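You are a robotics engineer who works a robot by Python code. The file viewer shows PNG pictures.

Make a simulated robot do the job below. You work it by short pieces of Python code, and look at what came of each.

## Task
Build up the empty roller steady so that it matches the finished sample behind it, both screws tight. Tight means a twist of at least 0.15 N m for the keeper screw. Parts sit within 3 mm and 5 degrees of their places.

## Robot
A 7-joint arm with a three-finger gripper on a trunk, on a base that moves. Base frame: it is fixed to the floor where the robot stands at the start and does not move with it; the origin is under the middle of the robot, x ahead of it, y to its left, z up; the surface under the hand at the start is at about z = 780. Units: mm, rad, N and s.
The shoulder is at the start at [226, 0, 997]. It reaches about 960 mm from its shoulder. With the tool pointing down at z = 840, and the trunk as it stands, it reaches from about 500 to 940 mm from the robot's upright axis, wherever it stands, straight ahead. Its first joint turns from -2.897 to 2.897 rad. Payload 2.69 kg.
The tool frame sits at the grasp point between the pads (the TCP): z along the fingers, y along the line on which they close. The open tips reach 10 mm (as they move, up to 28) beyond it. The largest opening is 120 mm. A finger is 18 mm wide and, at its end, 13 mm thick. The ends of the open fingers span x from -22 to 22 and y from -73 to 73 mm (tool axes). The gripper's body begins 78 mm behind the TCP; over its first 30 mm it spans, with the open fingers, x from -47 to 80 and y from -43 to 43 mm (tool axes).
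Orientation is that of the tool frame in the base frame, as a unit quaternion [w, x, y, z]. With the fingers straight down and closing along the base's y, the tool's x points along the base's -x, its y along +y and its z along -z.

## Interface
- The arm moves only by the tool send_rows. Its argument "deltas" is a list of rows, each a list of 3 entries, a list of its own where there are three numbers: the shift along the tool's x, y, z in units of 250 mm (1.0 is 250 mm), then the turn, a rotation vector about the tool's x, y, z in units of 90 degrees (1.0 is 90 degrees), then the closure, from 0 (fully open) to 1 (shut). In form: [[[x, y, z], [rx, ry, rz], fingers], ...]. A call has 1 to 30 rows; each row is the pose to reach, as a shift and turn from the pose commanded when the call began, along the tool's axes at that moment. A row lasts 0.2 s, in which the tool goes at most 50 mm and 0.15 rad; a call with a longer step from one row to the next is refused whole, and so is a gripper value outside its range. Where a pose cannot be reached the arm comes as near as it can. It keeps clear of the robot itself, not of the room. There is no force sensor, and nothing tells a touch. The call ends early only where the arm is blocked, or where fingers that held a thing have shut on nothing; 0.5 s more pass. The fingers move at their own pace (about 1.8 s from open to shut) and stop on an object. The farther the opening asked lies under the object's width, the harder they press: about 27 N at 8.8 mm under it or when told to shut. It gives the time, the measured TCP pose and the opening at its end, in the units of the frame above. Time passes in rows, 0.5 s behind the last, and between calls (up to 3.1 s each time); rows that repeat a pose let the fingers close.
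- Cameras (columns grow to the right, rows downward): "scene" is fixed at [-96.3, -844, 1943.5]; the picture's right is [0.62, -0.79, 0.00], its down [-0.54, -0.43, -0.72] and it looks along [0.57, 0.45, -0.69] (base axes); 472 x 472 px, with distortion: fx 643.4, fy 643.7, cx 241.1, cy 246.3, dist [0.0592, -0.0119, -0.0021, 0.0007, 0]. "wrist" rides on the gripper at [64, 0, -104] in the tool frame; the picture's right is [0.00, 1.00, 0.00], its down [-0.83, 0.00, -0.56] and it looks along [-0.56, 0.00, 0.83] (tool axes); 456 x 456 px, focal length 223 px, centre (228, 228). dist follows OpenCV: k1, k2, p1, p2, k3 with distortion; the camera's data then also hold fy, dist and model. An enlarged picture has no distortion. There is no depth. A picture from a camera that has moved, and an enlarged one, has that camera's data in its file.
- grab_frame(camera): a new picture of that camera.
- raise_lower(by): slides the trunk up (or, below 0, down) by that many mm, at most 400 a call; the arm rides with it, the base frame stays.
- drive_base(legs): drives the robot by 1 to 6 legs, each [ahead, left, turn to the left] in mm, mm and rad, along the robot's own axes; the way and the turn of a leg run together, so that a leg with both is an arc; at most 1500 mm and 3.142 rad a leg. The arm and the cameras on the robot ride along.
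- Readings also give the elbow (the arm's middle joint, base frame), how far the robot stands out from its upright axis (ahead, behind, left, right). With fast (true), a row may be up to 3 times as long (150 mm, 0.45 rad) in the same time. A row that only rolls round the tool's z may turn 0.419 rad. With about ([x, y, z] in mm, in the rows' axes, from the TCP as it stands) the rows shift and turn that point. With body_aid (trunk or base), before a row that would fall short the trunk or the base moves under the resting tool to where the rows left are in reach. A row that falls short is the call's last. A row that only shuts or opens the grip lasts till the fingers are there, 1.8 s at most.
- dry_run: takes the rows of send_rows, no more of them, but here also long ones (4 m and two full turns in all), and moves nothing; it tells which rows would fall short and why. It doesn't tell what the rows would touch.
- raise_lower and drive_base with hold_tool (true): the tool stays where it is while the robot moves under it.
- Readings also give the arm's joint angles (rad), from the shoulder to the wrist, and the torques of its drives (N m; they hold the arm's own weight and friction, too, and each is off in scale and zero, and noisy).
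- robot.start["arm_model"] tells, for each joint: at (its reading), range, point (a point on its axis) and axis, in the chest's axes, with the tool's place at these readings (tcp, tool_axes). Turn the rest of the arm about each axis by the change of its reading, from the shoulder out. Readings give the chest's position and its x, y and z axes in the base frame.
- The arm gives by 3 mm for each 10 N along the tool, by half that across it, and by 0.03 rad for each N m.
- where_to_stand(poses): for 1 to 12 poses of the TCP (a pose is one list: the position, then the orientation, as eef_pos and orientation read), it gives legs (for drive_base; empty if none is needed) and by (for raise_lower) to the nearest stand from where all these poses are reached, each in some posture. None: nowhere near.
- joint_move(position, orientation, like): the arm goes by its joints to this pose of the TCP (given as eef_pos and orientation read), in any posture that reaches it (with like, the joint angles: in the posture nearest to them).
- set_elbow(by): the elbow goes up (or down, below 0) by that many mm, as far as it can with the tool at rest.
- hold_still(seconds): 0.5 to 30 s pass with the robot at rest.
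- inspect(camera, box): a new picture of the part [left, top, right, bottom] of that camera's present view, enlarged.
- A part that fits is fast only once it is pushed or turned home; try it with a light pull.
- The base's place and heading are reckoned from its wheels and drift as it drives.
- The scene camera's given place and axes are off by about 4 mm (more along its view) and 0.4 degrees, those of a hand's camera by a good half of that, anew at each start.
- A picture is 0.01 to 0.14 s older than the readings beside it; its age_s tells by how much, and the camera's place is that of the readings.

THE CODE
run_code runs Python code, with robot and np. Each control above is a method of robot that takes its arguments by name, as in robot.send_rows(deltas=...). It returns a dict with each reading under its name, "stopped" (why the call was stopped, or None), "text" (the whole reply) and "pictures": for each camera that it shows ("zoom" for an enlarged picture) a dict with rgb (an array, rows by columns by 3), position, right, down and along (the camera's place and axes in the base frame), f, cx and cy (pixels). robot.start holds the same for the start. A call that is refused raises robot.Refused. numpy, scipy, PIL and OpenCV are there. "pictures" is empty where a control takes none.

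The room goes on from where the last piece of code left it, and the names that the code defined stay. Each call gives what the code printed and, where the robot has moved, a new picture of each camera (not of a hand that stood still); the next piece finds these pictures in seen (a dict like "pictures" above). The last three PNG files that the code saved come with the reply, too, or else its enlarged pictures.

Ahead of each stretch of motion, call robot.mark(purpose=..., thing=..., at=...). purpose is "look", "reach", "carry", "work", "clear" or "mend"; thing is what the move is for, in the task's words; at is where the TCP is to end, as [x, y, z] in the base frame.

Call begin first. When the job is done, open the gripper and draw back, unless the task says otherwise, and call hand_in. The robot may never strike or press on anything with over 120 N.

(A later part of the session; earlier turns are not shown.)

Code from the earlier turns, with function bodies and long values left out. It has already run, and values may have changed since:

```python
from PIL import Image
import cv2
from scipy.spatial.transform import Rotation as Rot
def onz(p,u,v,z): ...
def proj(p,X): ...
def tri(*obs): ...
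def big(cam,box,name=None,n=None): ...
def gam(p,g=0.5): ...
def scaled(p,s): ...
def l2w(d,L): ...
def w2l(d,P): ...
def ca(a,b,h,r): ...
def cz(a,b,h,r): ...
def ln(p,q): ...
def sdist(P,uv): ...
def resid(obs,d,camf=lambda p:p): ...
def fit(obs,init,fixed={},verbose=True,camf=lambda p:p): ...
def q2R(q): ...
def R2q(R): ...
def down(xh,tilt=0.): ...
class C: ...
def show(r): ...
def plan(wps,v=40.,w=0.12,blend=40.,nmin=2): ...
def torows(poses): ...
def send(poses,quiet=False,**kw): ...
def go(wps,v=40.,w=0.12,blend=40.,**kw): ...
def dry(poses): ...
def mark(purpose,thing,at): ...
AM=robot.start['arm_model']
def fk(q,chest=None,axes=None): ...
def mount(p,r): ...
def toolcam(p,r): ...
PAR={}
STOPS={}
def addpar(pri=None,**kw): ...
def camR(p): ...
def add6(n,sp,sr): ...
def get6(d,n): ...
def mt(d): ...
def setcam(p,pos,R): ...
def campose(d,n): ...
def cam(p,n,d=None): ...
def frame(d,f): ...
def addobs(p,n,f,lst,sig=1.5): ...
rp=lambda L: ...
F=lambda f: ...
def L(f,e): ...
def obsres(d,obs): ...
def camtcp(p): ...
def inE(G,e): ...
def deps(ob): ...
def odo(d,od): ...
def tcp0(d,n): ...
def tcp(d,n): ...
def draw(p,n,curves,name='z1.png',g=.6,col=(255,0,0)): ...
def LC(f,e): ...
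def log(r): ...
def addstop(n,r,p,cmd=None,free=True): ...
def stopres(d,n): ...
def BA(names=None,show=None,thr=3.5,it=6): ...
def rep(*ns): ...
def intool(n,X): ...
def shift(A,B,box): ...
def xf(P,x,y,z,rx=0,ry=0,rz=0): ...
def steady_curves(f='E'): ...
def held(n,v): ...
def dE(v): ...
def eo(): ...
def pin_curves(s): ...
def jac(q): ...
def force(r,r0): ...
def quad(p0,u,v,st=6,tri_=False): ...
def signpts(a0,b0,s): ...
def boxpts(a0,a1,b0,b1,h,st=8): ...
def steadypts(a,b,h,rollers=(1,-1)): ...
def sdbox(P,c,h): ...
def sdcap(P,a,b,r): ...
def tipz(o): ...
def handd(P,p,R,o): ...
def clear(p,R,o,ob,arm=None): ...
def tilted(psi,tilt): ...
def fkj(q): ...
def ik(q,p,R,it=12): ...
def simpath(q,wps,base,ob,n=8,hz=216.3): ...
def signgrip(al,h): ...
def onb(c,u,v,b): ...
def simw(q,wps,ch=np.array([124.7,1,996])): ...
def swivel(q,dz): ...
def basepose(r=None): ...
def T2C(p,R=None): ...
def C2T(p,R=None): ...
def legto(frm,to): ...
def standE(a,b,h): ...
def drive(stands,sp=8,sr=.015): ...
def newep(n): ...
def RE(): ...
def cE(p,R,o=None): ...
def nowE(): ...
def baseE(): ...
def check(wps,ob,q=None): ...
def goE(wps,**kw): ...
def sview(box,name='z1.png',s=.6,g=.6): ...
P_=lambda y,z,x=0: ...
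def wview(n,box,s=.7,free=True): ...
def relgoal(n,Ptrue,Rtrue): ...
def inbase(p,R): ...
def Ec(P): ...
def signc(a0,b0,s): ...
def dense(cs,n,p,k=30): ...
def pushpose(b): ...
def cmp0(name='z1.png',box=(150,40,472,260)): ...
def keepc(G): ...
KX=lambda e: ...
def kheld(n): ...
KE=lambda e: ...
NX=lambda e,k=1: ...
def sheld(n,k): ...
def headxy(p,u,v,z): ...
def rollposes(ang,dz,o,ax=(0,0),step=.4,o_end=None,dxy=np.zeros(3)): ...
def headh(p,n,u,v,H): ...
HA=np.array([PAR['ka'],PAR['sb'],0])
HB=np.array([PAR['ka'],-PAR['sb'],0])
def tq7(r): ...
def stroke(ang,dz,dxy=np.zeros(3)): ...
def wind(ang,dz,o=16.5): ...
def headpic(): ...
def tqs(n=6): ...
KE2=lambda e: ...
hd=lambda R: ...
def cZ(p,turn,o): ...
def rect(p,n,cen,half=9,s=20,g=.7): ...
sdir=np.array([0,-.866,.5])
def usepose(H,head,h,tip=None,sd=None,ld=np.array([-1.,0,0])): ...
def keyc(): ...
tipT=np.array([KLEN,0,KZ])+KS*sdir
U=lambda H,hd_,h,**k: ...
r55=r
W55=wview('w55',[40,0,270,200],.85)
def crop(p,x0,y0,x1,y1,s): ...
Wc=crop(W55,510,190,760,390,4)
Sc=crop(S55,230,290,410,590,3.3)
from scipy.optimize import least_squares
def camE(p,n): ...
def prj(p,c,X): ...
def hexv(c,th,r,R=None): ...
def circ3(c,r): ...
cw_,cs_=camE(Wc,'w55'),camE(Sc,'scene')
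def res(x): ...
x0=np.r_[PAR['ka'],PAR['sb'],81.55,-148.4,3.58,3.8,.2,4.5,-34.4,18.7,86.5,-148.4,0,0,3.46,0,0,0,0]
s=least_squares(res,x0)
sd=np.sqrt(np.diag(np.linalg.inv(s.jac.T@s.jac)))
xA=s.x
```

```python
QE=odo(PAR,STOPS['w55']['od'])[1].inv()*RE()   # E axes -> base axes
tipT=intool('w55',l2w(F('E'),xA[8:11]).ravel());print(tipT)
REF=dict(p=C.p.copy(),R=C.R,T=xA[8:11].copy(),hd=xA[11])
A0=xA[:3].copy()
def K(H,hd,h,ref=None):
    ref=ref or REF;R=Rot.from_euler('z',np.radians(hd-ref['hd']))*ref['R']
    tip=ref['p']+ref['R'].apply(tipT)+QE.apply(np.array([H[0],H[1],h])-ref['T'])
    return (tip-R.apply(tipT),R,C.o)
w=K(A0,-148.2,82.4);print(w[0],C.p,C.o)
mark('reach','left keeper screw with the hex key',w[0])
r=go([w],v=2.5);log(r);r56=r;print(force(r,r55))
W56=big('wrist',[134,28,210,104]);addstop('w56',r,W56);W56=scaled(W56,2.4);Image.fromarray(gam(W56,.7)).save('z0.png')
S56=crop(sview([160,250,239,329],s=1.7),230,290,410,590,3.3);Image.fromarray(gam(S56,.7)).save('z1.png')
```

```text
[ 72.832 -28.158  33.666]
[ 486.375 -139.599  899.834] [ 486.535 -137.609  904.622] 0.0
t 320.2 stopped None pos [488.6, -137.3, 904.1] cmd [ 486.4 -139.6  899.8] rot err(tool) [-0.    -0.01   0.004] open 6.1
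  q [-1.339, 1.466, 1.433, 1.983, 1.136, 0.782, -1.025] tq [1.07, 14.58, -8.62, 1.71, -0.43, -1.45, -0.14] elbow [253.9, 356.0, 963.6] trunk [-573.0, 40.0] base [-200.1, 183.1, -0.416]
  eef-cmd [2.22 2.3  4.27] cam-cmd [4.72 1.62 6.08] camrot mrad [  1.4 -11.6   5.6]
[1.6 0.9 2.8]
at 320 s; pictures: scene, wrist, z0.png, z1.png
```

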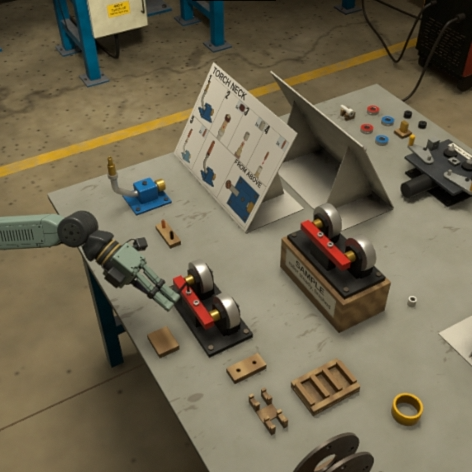

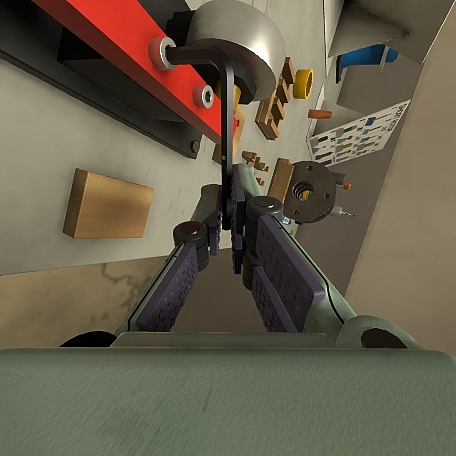

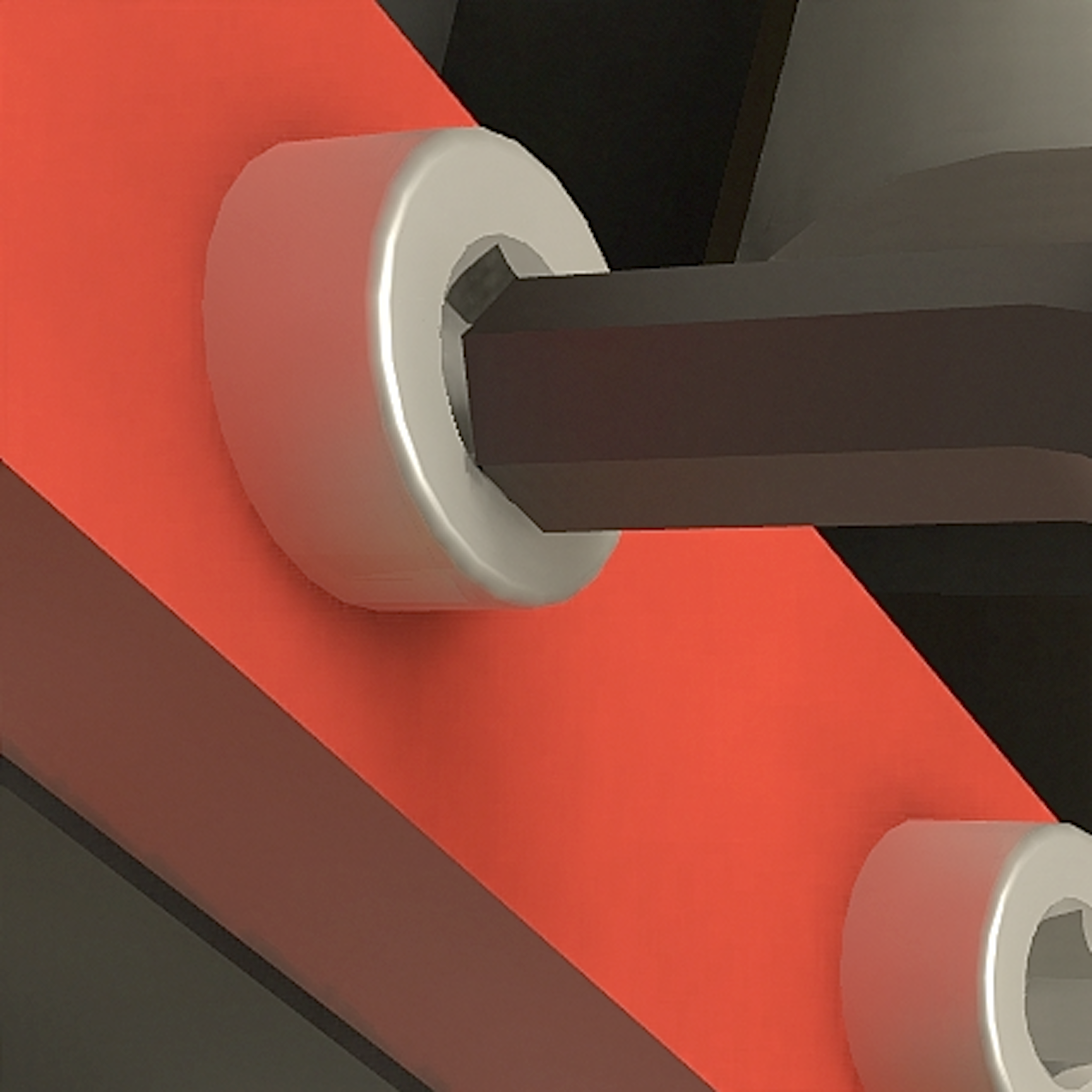

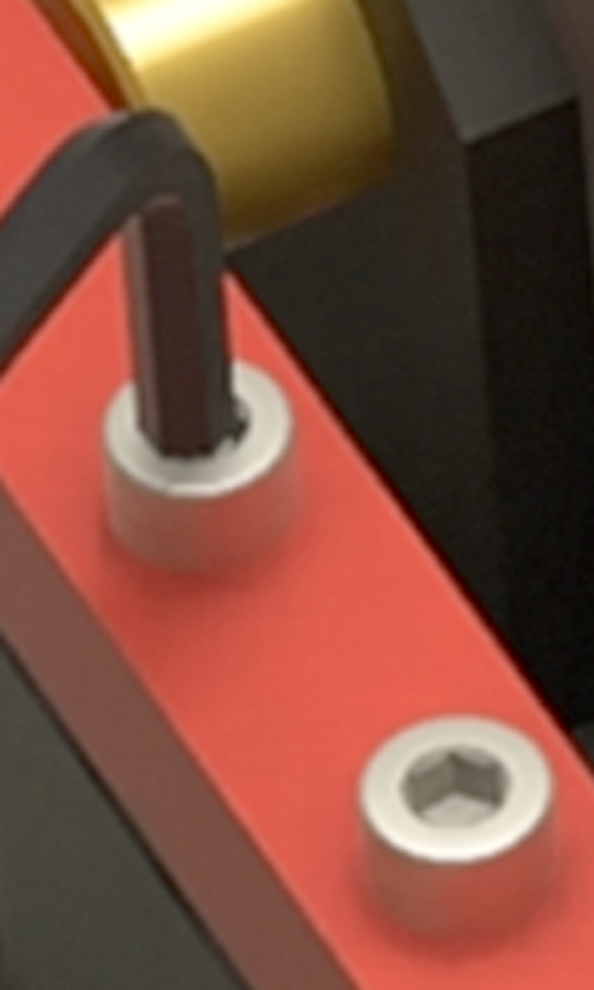

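```python
def fit2(Wp,n,Sp,A,wsock,wkey,skey,ssock,th0,T0,wcirc=()):
    cw_,cs_=camE(Wp,n),camE(Sp,'scene')
    def res(x):
        T=x[:3];tk=x[3];th=x[4];so=x[5:7];wo=x[7:9];o=[]
        V=prj(Wp,cw_,hexv(A-[0,0,.375],th,3.523))+wo
        for i,q in wsock: o+=list((V[i]-q)/3)
        P=prj(Wp,cw_,circ3(A,3.764))+wo;o+=[sdist(P,q)/2 for q in wcirc]
        V=prj(Wp,cw_,hexv(T,tk,3.452))+wo
        for i,q in wkey: o+=list((V[i]-q)/2)
        V=prj(Sp,cs_,hexv(T,tk,3.452))+so
        for i,q in skey: o+=list((V[i]-q)/2)
        o+=list((prj(Sp,cs_,A)[0]+so-ssock)/1);o+=list((T-T0)/2);o.append((th-th0)/1)
        return np.array(o)
    s=least_squares(res,np.r_[T0,th0,th0,0,0,0,0]);sd=np.sqrt(np.diag(np.linalg.inv(s.jac.T@s.jac)))
    print('T',s.x[:3].round(2),'T-A',(s.x[:3]-A).round(2),sd[:3].round(2),'key',s.x[3].round(1),'sock',s.x[4].round(1),s.x[5:].round(1));print(s.fun.round(1));return s.x
x=fit2(W56,'w56',S56,A0,[(3,(497,245))],[(3,(518,279)),(4,(463,336)),(5,(479,465)),(0,(543,531))],[(5,(139,427)),(0,(163,456)),(1,(211,455)),(2,(236,423))],(198.7,424),-148.1,np.r_[A0[:2],82.4],
  wcirc=[(500,234),(470,244),(448,280),(441,330),(446,390),(460,440),(530,245),(551,268)])
```

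```text
T [-35.5   18.79  82.22] T-A [-0.89 -0.18  0.66] [0.06 0.07 0.08] key -147.9 sock -148.1 [ -1.5  -1.2 -10.8  61.8]
[ 0.1 -0.3 -0.3  0.1  0.2 -0.3 -0.2  0.4  0.5 -0.  -0.2 -1.1 -0.1 -1.  -0.6  0.3  1.   1.8 -1.1 -0.6 -0.8  0.8  0.7  0.4  1.2 -0.4 -0.  -0.2 -0.4
 -0.1 -0.1 -0. ]
at 320 s; pictures: none, as the robot has not moved
```

```python
REF=dict(p=C.p.copy(),R=C.R,T=x[:3].copy(),hd=x[3])
def look(n,wb=[134,28,210,104],sb_=(230,290,410,590)):
    W=big('wrist',wb);addstop(n,C.last,W);W=scaled(W,2.4);Image.fromarray(gam(W,.7)[:760]).save('z0.png')
    S=crop(sview([160,250,239,329],s=1.7),*sb_,3.3);Image.fromarray(gam(S,.7)).save('z1.png');return W,S
r=go([K(A0,-148.0,81.9)],v=2.5);log(r);r57=r;print(force(r,r55))
W57,S57=look('w57')
```

```text
t 320.8 stopped None pos [489.9, -137.0, 902.5] cmd [ 487.3 -139.7  899.5] rot err(tool) [-0.    -0.011  0.004] open 6.1
  q [-1.337, 1.461, 1.424, 1.979, 1.141, 0.794, -1.025] tq [0.67, 14.65, -8.53, 1.73, -0.61, -1.27, -0.14] elbow [253.4, 352.2, 959.4] trunk [-573.0, 40.0] base [-200.1, 183.1, -0.416]
  eef-cmd [2.63 2.69 2.99] cam-cmd [5.84 1.89 5.06] camrot mrad [ 2.  -9.4  4.2]
[1.  0.3 1.7]
at 321 s; pictures: scene, wrist, z0.png, z1.png
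```

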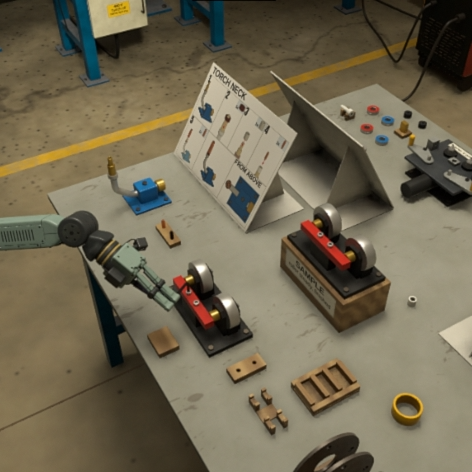

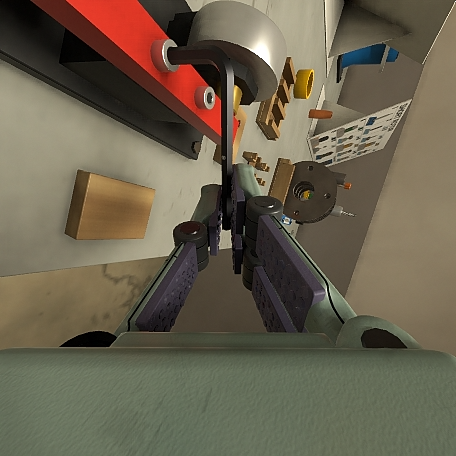

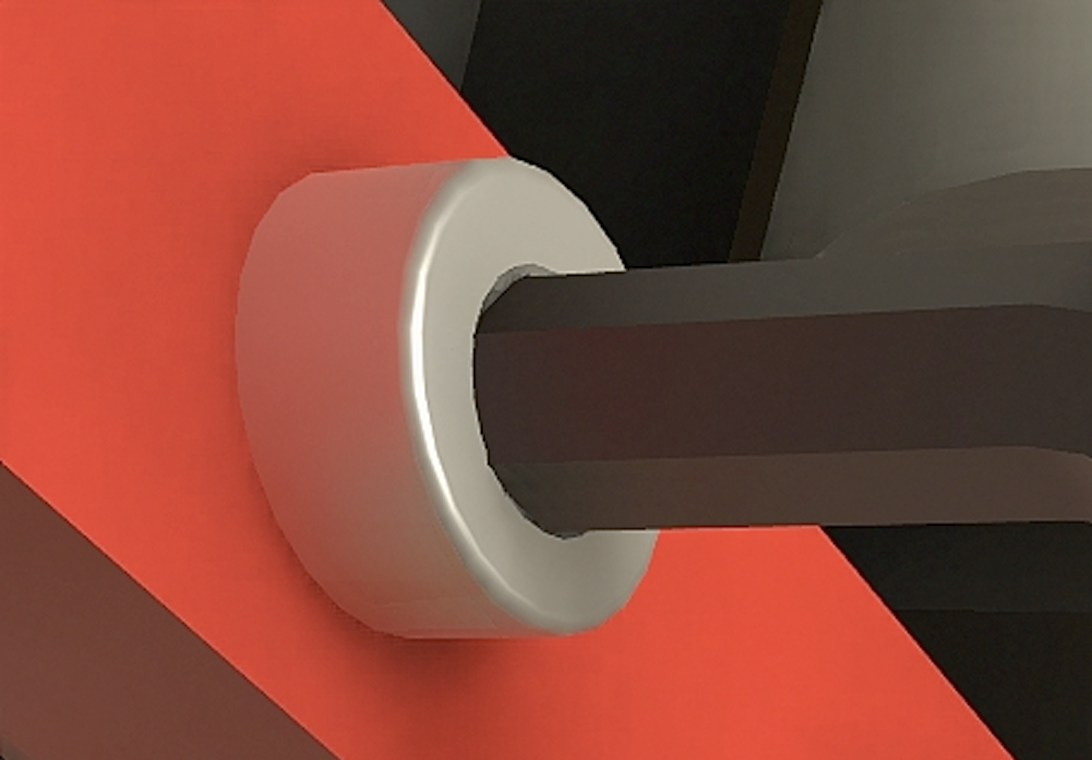

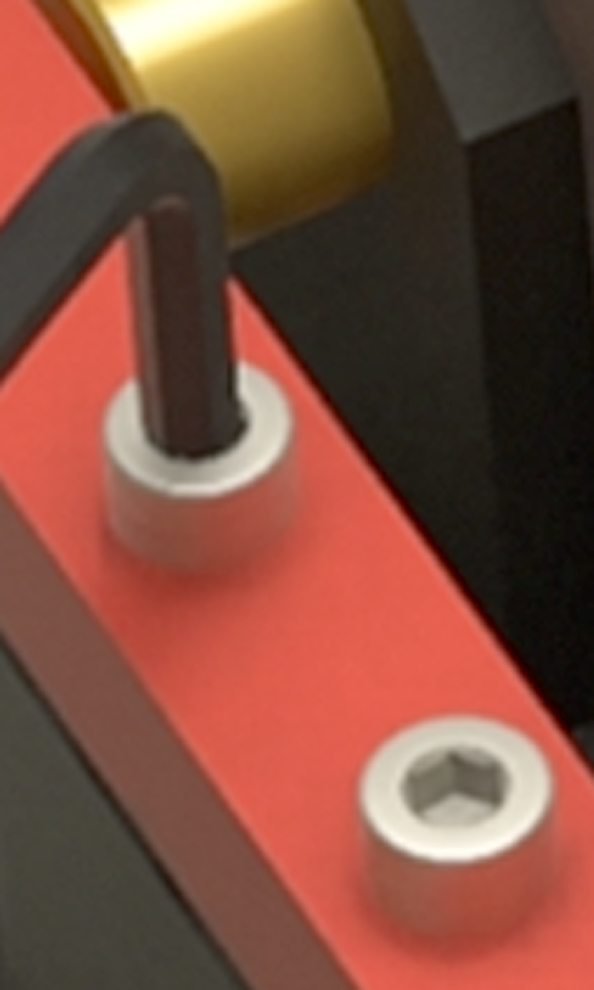

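```python
REF=dict(p=C.p.copy(),R=C.R,T=np.r_[A0[:2]+[-.3,.35],81.3],hd=-148.0)
w=K(A0,-148.0,77.6);mark('work','hex key into the left keeper screw',w[0])
r=go([K(A0,-148.0,80.8),w],v=2.);log(r);r58=r;print(force(r,r55))
W58,S58=look('w58')
```

```text
t 321.9 stopped None pos [491.2, -136.7, 902.2] cmd [ 487.4 -140.1  895.8] rot err(tool) [-0.004 -0.004  0.011] open 6.1
  q [-1.337, 1.459, 1.431, 1.983, 1.15, 0.782, -1.025] tq [0.76, 14.3, -6.36, 0.88, 0.01, -1.12, -0.25] elbow [253.9, 354.6, 960.2] trunk [-573.0, 40.0] base [-200.1, 183.1, -0.416]
  eef-cmd [3.8  3.44 6.39] cam-cmd [3.56 1.58 6.92] camrot mrad [-3.6 -3.8  9.2]
[ 3.3 -2.7  5.5]
at 322 s; pictures: scene, wrist, z0.png, z1.png
```

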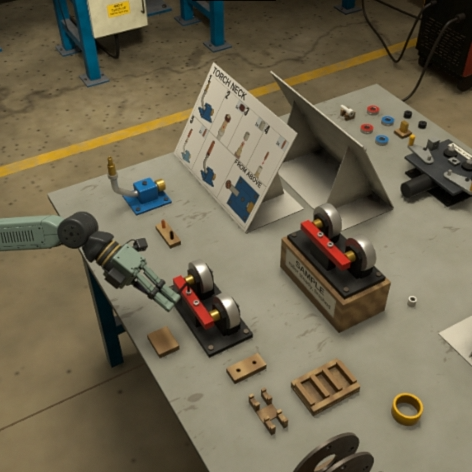

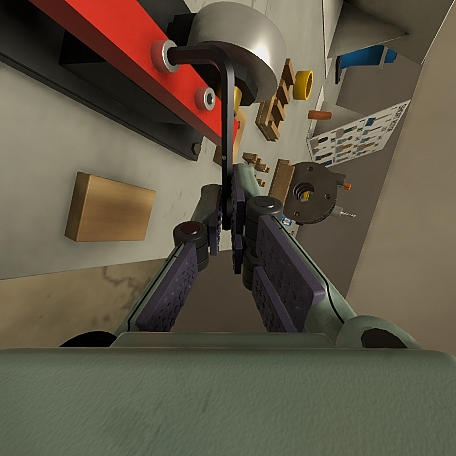

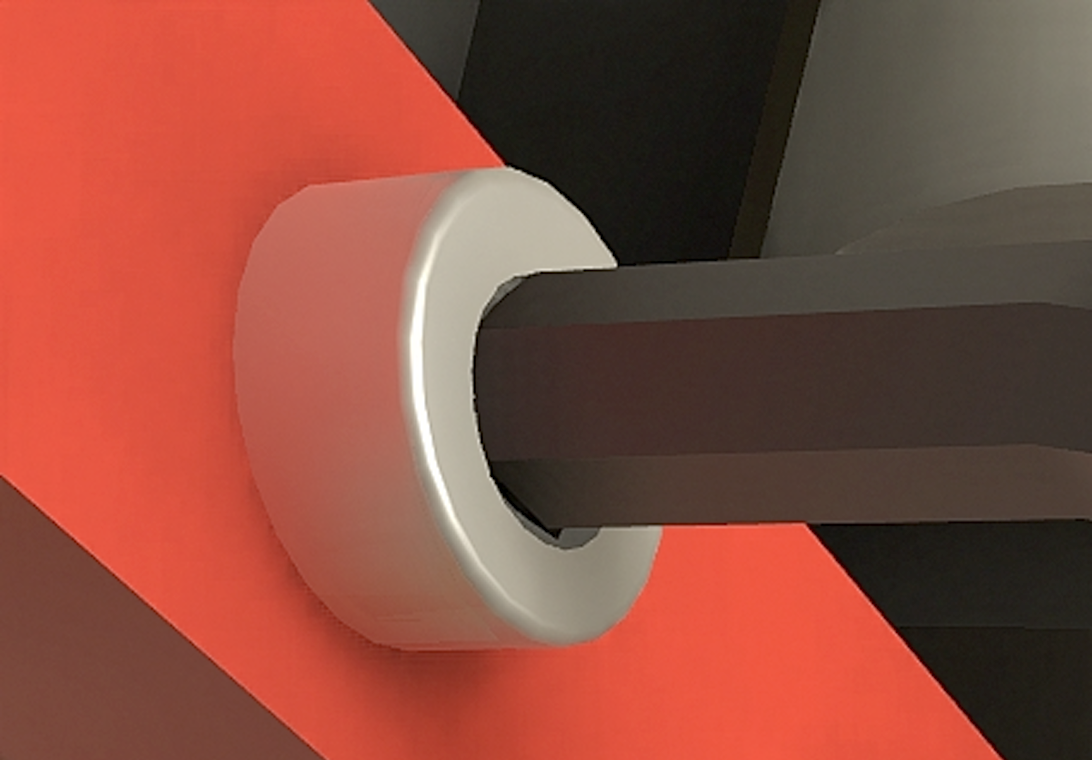

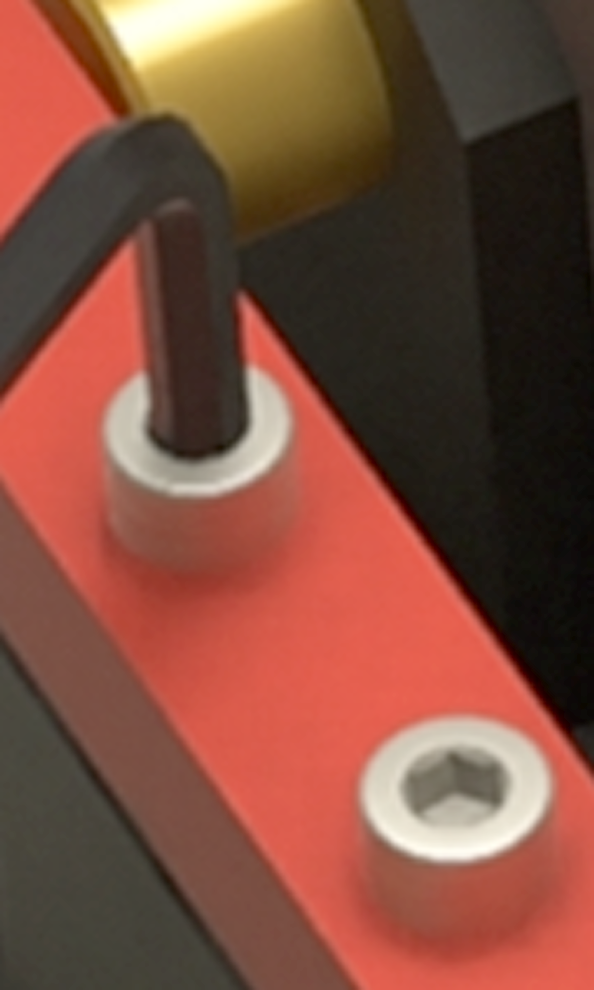

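```python
def fk(r,r0):
    f=force(r,r0);return dict(out=round(f[0],1),down=round(f@sdir,1),ccw=round(f@[0,.5,.866],1))
REF['T'][:2]+=[.75,.25]
r=go([K(A0,-148.0,77.6)],v=2.);log(r);r59=r;print(fk(r,r55),fk(r,r56))
W59,S59=look('w59')
```

```text
t 322.7 stopped None pos [490.5, -136.7, 899.4] cmd [ 486.6 -140.1  895.8] rot err(tool) [-0.    -0.009  0.004] open 6.1
  q [-1.335, 1.457, 1.433, 1.979, 1.145, 0.787, -1.025] tq [0.84, 14.78, -8.7, 1.73, -0.53, -1.42, -0.09] elbow [252.9, 353.7, 959.4] trunk [-573.0, 40.0] base [-200.1, 183.1, -0.416]
  eef-cmd [3.89 3.36 3.59] cam-cmd [4.49 0.49 3.98] camrot mrad [ 0.6 -9.5  4.4]
{'out': np.float64(1.3), 'down': np.float64(0.3), 'ccw': np.float64(2.1)} {'out': np.float64(-0.3), 'down': np.float64(-0.3), 'ccw': np.float64(-0.7)}
at 323 s; pictures: scene, wrist, z0.png, z1.png
```

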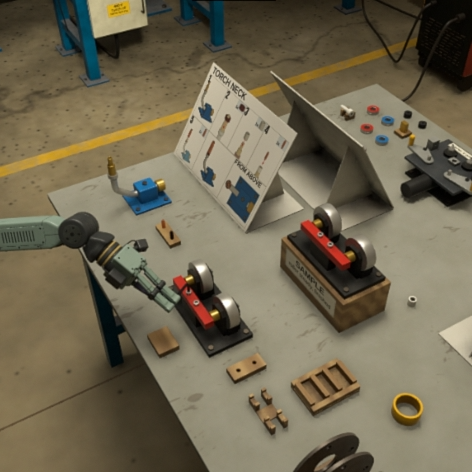

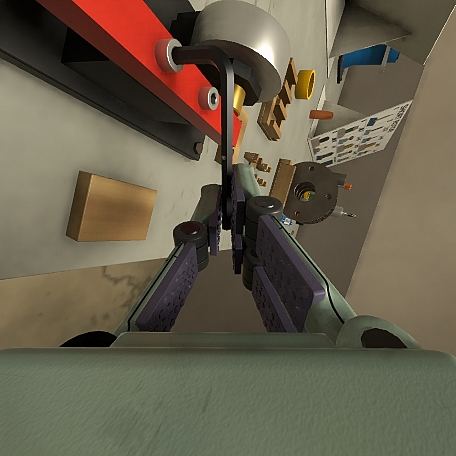

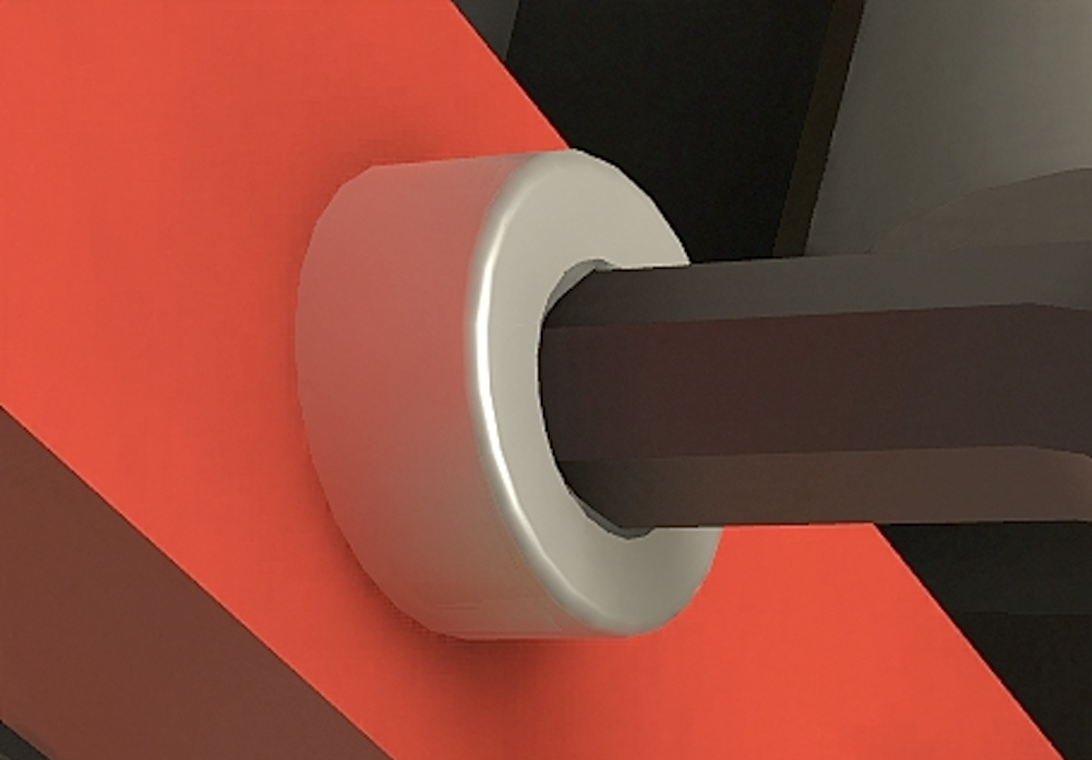

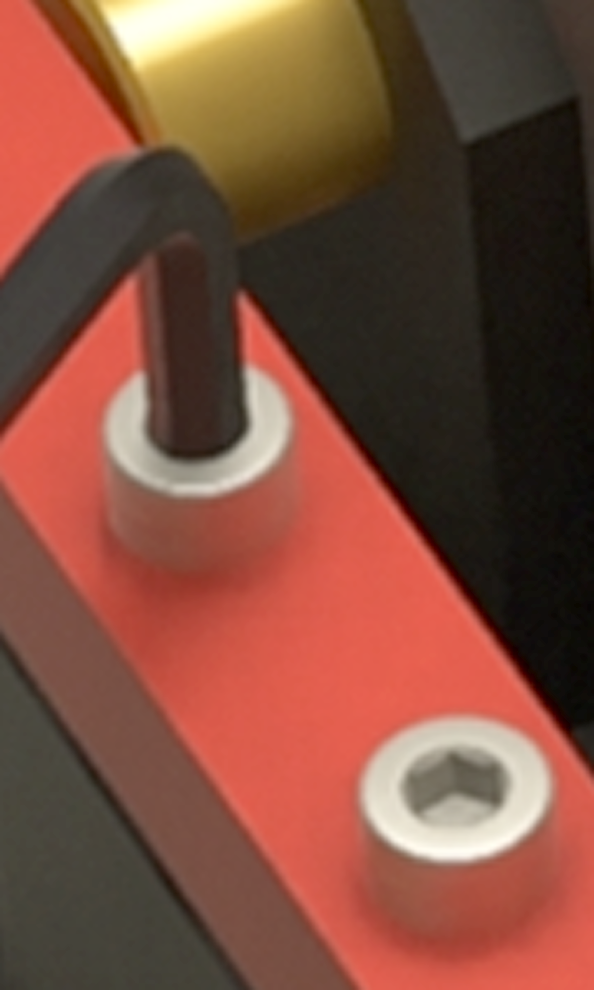

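```python
def kin(q):
    T=np.eye(4);ax=[];pt=[];Rs=[]
    for i in range(7):
        a=np.array(AM['axis'][i]);a=a/np.linalg.norm(a);p=np.array(AM['point'][i])
        ax.append(T[:3,:3]@a);pt.append((T@np.r_[p,1])[:3])
        R=Rot.from_rotvec(a*(q[i]-AM['at'][i])).as_matrix();M=np.eye(4);M[:3,:3]=R;M[:3,3]=p-R@p;T=T@M;Rs.append(T[:3,:3].copy())
    return np.array(ax),np.array(pt),Rs,(T@np.r_[AM['tcp'],1])[:3],T[:3,:3]@np.array(AM['tool_axes']).T
def greg(q):
    ax,pt,Rs,P,R=kin(q);Y=np.zeros((7,21))
    for i in range(7):
        for j in range(i,7): Y[i,3*j:3*j+3]=np.cross([0,0,1],ax[i])@Rs[j]
    return Y
RD=[s['r'] for n,s in STOPS.items() if s.get('cs',.5)==.5 and n not in('w58',) and 'joint torques' in s['r']]
Ys=np.array([greg(r['joint angles']) for r in RD]);Tq=np.array([r['joint torques'] for r in RD])
sg=np.array([.5,.5,.5,.5,.2,.2,.1])
f=lambda x:np.r_[((Ys@x[:21]*(1+x[21:28])+x[28:]-Tq)/sg).ravel(),x[:21]/100,x[21:28]/.05]
s=least_squares(f,np.zeros(35),loss='soft_l1');GX=s.x;E_=Tq-(Ys@GX[:21]*(1+GX[21:28])+GX[28:])
print(len(RD),E_.std(0).round(2),1.48*np.median(abs(E_),0).round(2),GX[21:].round(2));print(E_[-8:].round(2))
SG=1.48*np.median(abs(E_),0)
def twist(r):
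    q=r['joint angles'];ax,pt,Rs,P,R=kin(q);tip=P+R@tipT
    e=(np.array(r['joint torques'])-GX[28:])/(1+GX[21:28])-greg(q)@GX[:21]
    J=np.c_[np.cross(ax,tip-pt)/1000,ax]/SG[:,None];H=J.T@J+np.diag(1/np.array([5,5,5,.2,.2,2.])**2);w=np.linalg.solve(H,J.T@(e/SG));ft=R.T@w[:3]
    print('  cw twist %.2f +- %.2f Nm; force out %.1f down %.1f side %.1f; tilt moments'%(-w[5],np.sqrt(np.linalg.inv(H)[5,5]),ft[0],-w[2],ft@[0,.5,.866]),w[3:5].round(2),'resid',e.round(2))
for r in(r55,r56,r57,r58,r59): twist(r)
```

```text
30 [0.32 0.36 0.41 0.25 0.07 0.06 0.04] [0.326 0.207 0.266 0.266 0.059 0.059 0.059] [ 0.    0.01 -0.02 -0.    0.    0.    0.    0.54  4.68  1.96  1.47 -0.   -0.02 -0.1 ]
[[-0.42 -0.39  0.41  0.13 -0.05 -0.04  0.01]
 [-0.22 -1.26  0.93 -0.08  0.23  0.02  0.08]
 [ 0.24  0.33  0.12 -0.06 -0.05 -0.01  0.04]
 [ 0.09 -0.2  -0.11  0.18  0.03 -0.01 -0.05]
 [-0.39  0.16  0.05  0.25  0.   -0.08 -0.02]
 [ 0.53 -0.06 -0.01 -0.24  0.09 -0.04 -0.04]
 [ 0.13 -0.04  0.08 -0.24 -0.09  0.14 -0.04]
 [ 0.3   0.09 -0.09 -0.32 -0.01 -0.01  0.01]]
  cw twist -0.22 +- 0.20 Nm; force out -0.8 down -0.2 side -0.4; tilt moments [ 0.02 -0.12] resid [-0.39  0.16  0.05  0.25  0.   -0.08 -0.02]
  cw twist -0.06 +- 0.20 Nm; force out 0.7 down 0.3 side 1.1; tilt moments [0.09 0.1 ] resid [ 0.53 -0.06 -0.01 -0.24  0.09 -0.04 -0.04]
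  cw twist 0.19 +- 0.20 Nm; force out 0.4 down 0.1 side -0.2; tilt moments [-0.05  0.14] resid [ 0.13 -0.04  0.08 -0.24 -0.09  0.14 -0.04]
  cw twist -0.17 +- 0.20 Nm; force out 2.7 down 4.5 side 2.2; tilt moments [ 0.12 -0.01] resid [ 0.22 -0.36  2.29 -1.14  0.52  0.3  -0.15]
  cw twist 0.15 +- 0.20 Nm; force out 0.8 down -0.1 side 0.4; tilt moments [-0.    0.14] resid [ 0.3   0.08 -0.09 -0.32 -0.01 -0.01  0.01]
at 323 s; pictures: none, as the robot has not moved
```

```python
def turn(H,h0,h1,h=77.4,rate=1.5):
    n=max(2,int(np.ceil(abs(h1-h0)/rate)));r=send([K(H,a,h) for a in np.linspace(h0,h1,n+1)[1:]]);log(r);twist(r);return r
def keyview(name='z0.png'):
    p=scaled(big('wrist',[134,28,280,240]),.8);Image.fromarray(gam(p,.6)).save(name);return p
KV0=keyview('z1.png')
mark('work','tighten left keeper screw with the hex key',K(A0,-154,77.4)[0])
r60=turn(A0,-148,-154);KV1=keyview()
```

```text
t 323.8 stopped None pos [491.0, -129.7, 899.7] cmd [ 487.4 -132.3  895.6] rot err(tool) [-0.003 -0.005  0.002] open 6.1
  q [-1.314, 1.412, 1.395, 1.908, 1.059, 0.906, -0.874] tq [0.79, 15.24, -8.39, 3.05, -0.82, -1.34, -0.02] elbow [256.6, 347.5, 943.3] trunk [-573.0, 40.0] base [-200.1, 183.1, -0.416]
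  eef-cmd [3.57 2.62 4.09] cam-cmd [4.97 0.74 5.88] camrot mrad [ 1.4 -3.8  1.6]
  cw twist -0.09 +- 0.20 Nm; force out -0.7 down 0.2 side 0.7; tilt moments [-0.01 -0.16] resid [ 0.25 -0.13  0.19  0.61 -0.08 -0.07  0.08]
at 324 s; pictures: scene, wrist, z1.png, z0.png
```

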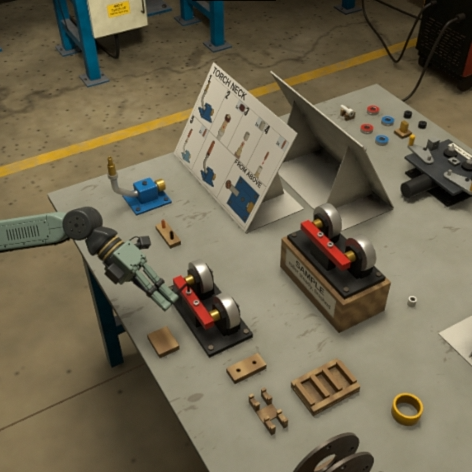

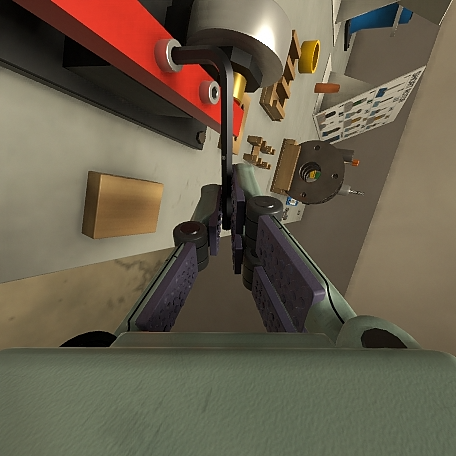

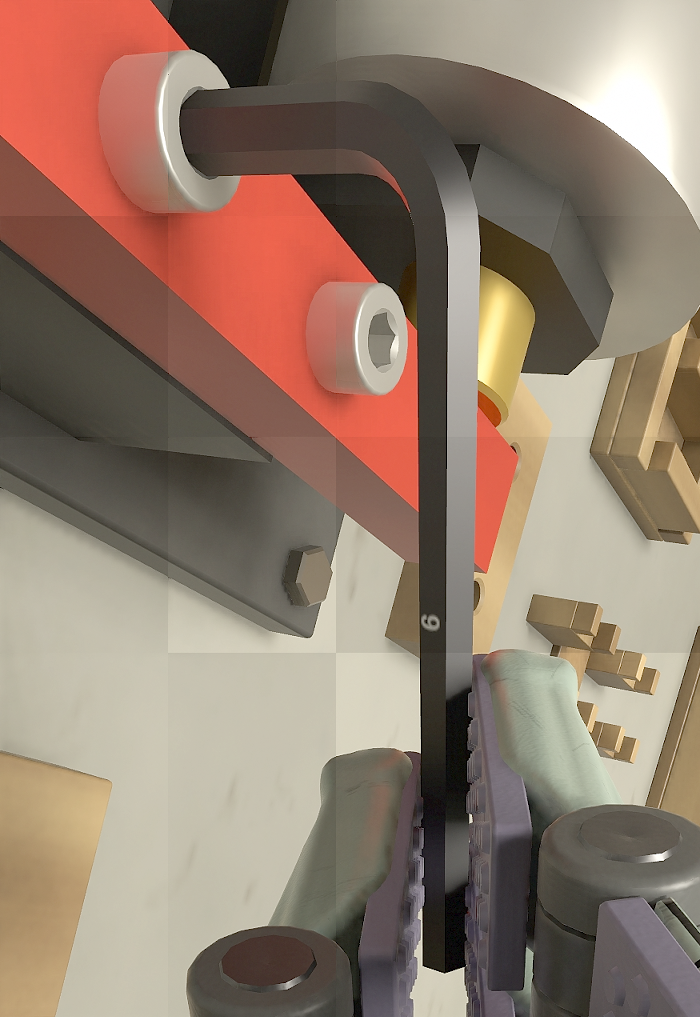

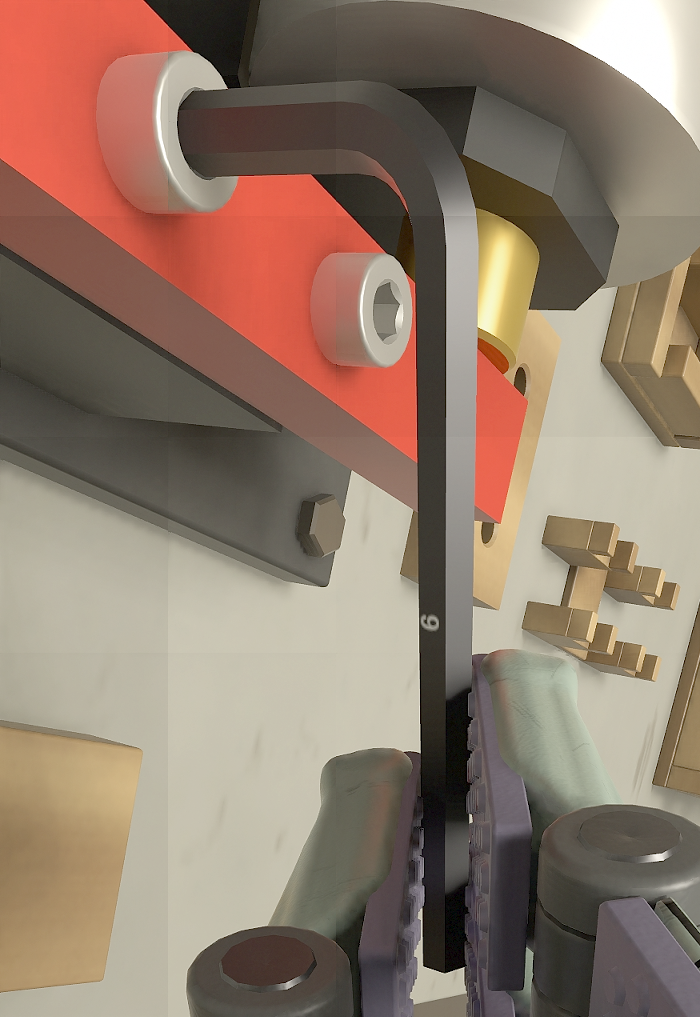

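```python
mark('work','tighten left keeper screw with the hex key',K(A0,-162,77.4)[0])
r61=turn(A0,-154,-162);KV1=keyview()
```

```text
t 325.5 stopped None pos [493.7, -121.0, 899.9] cmd [ 489.8 -122.2  895.6] rot err(tool) [-0.004 -0.011  0.   ] open 6.5
  q [-1.264, 1.375, 1.349, 1.785, 0.955, 1.079, -0.691] tq [-0.81, 15.97, -8.14, 2.18, -0.53, -0.17, 0.14] elbow [269.2, 336.0, 928.1] trunk [-573.0, 40.0] base [-200.1, 183.1, -0.416]
  eef-cmd [3.94 1.21 4.29] cam-cmd [ 4.23 -0.58  5.97] camrot mrad [ -3.3 -11.5   1.4]
  cw twist 0.90 +- 0.21 Nm; force out 0.6 down 1.9 side -3.8; tilt moments [-0.15 -0.1 ] resid [-1.35 -0.53  0.36 -0.7   0.49  0.89  0.24]
at 326 s; pictures: scene, wrist, z0.png
```

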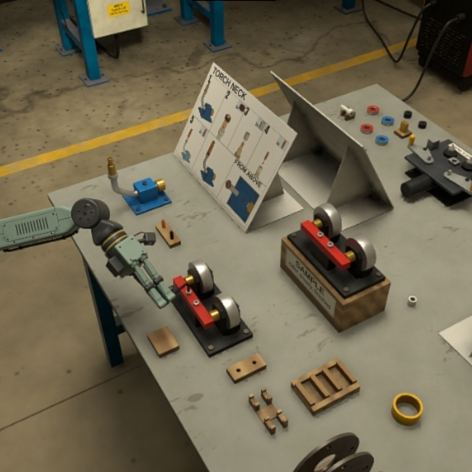

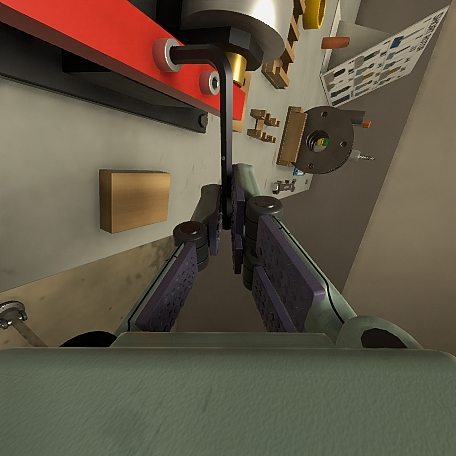

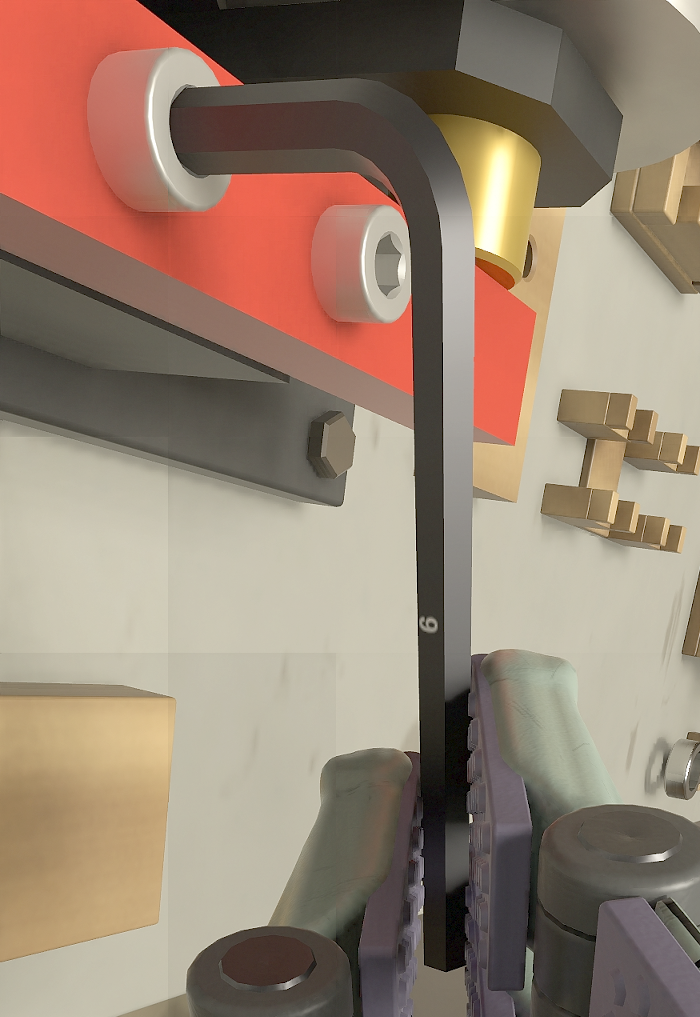

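```python
for i in range(3):
    g=robot.grab_frame(camera='wrist');print([k for k in g],g.get('joint torques'),g.get('time'))
W61=wview('w61',[20,0,270,250],.75,free=False);Image.fromarray(gam(W61,.6)).save('z0.png')
S61=sview([160,250,239,329],s=1.7)
```

```text
['stopped', 'text', 'taken', 'pictures'] None None
['stopped', 'text', 'taken', 'pictures'] None None
['stopped', 'text', 'taken', 'pictures'] None None
at 326 s; pictures: z0.png, z1.png
```

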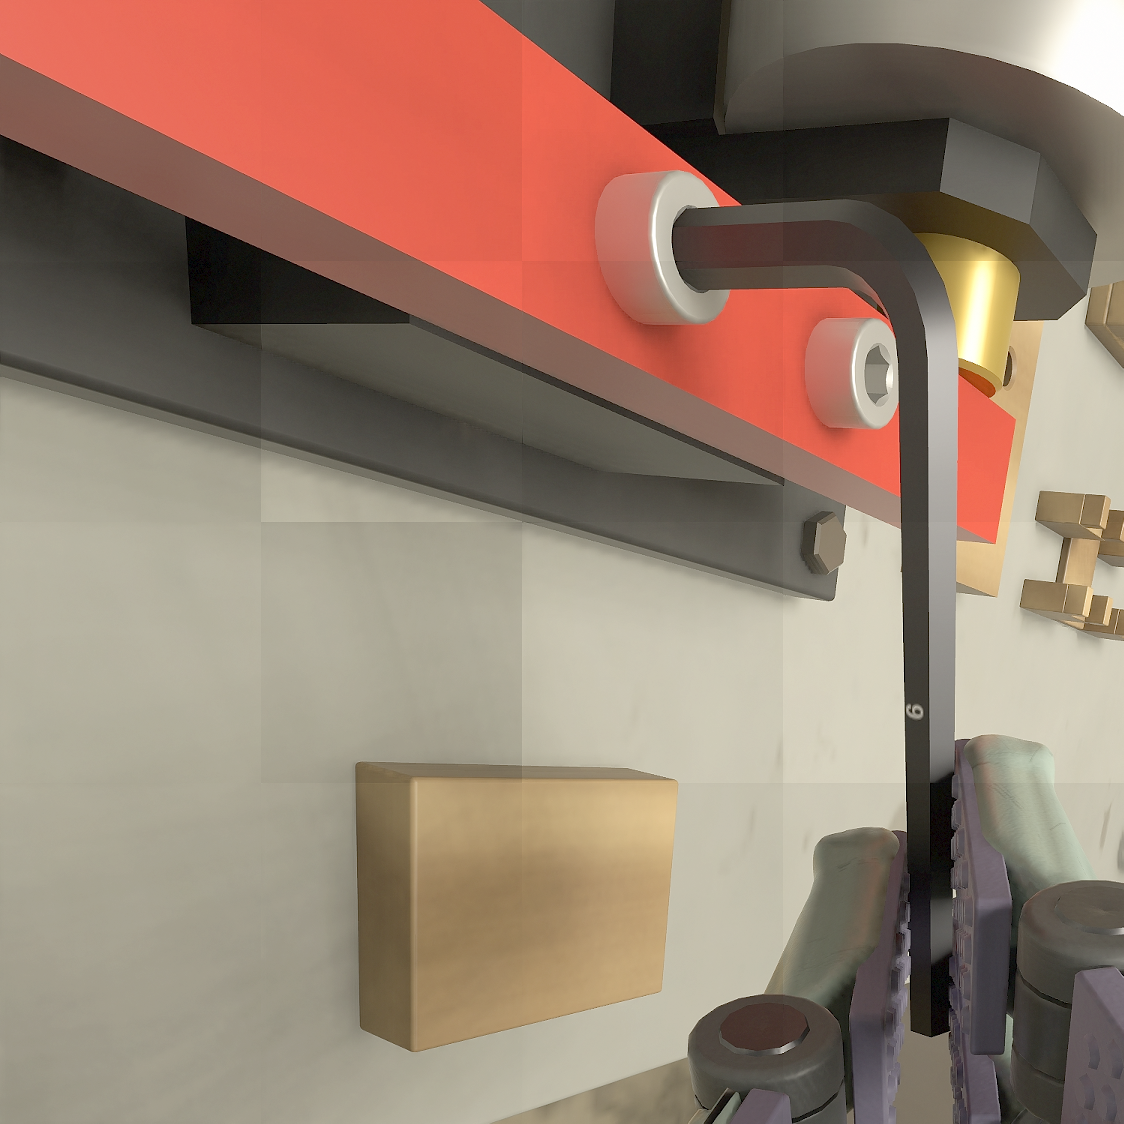

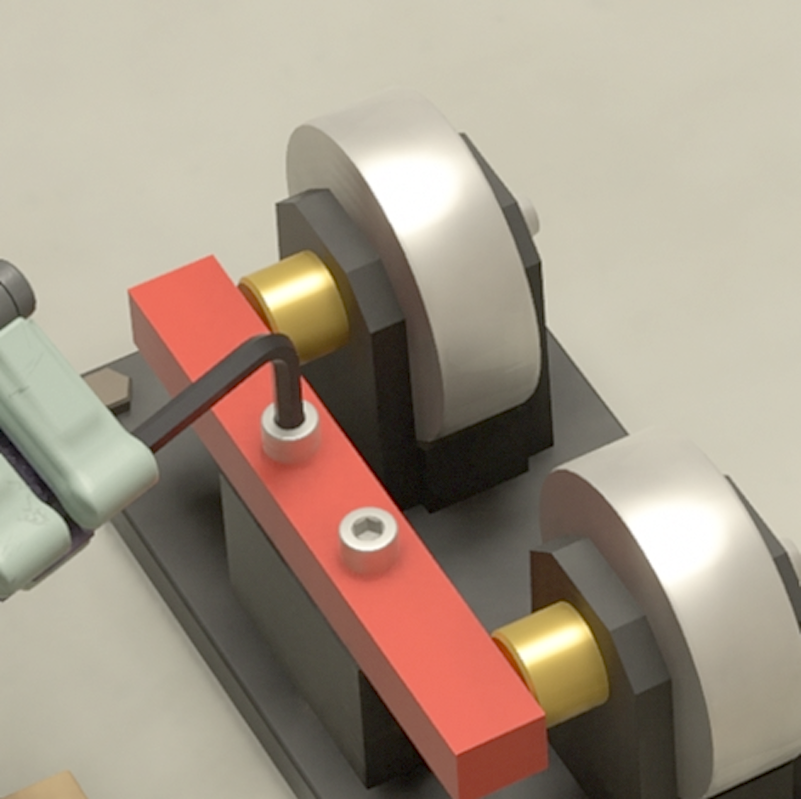

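```python
B0=np.array([A0[0],-A0[1],81.6])
Wb=crop(W55,780,430,880,560,6);c_=camE(Wb,'w55');im=np.ascontiguousarray(gam(Wb,.8))
V=prj(Wb,c_,hexv(B0-[0,0,.375],-171.7,3.523));print(V.round(0))
for v in V: cv2.circle(im,tuple(int(round(t)) for t in v),3,(255,0,0),1)
Image.fromarray(im).save('z0.png')
ps=[K(A0,-159.5,77.4),K(A0,-159.5,88),K(B0,-171.7,88),K(B0,-171.7,77.4),K(B0,-180,77.4),K(B0,-190,77.4),K(B0,-200,77.4)]
print(robot.dry_run(deltas=torows(ps))['text'])
```

```text
[[265. 578.]
 [356. 542.]
 [384. 368.]
 [320. 224.]
 [226. 255.]
 [198. 436.]]
every row is in reach
at 326 s; pictures: scene, wrist, z0.png
```

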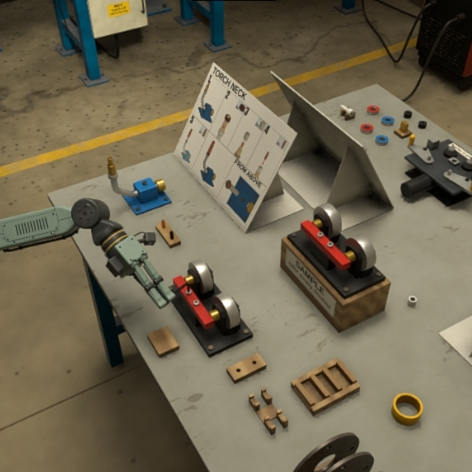

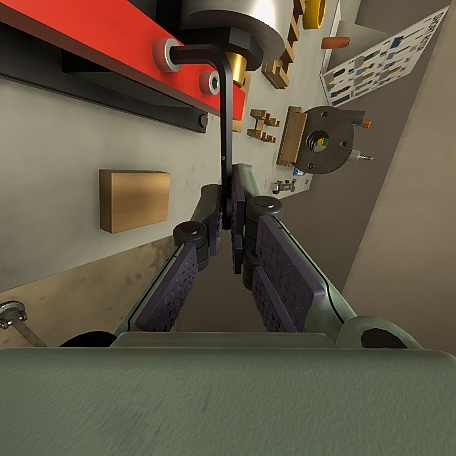

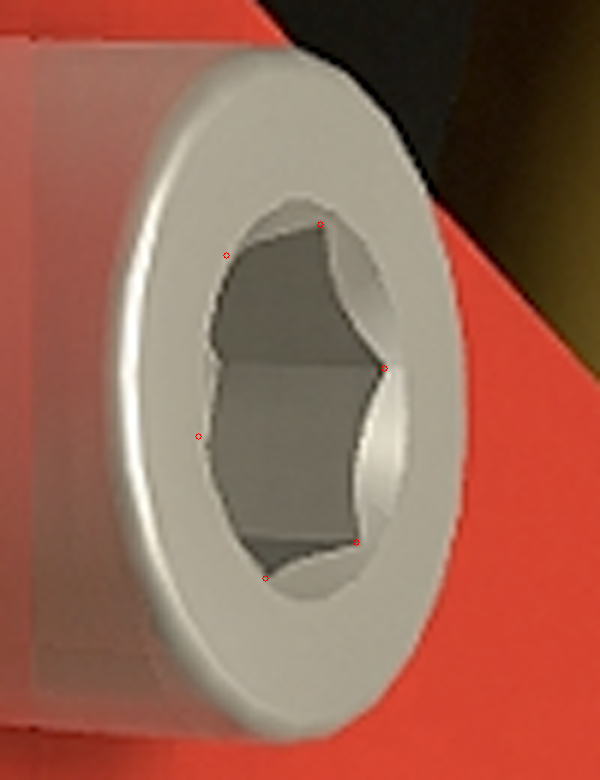

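```python
w=K(A0,-159.5,88);mark('clear','hex key out of the left keeper screw',w[0])
r=send([K(A0,-160.7,77.4),K(A0,-159.5,77.5),K(A0,-159.5,79),K(A0,-159.5,81.5),K(A0,-159.5,85),w]);log(r);twist(r);r62=r
KV1=keyview()
```

```text
t 327.0 stopped None pos [493.1, -122.9, 910.9] cmd [ 488.9 -125.3  906.2] rot err(tool) [ 0.002 -0.014  0.01 ] open 6.1
  q [-1.274, 1.401, 1.346, 1.817, 0.972, 1.04, -0.749] tq [0.98, 15.73, -8.58, 2.38, -0.99, -1.02, -0.12] elbow [269.7, 336.2, 939.8] trunk [-573.0, 40.0] base [-200.1, 183.1, -0.416]
  eef-cmd [4.22 2.43 4.69] cam-cmd [4.39 0.83 5.83] camrot mrad [  3.5 -13.6  10.1]
  cw twist 0.22 +- 0.20 Nm; force out 0.6 down 0.5 side 0.2; tilt moments [-0.11  0.09] resid [ 0.44 -0.47 -0.04 -0.18 -0.05  0.12 -0.02]
at 327 s; pictures: scene, wrist, z0.png
```

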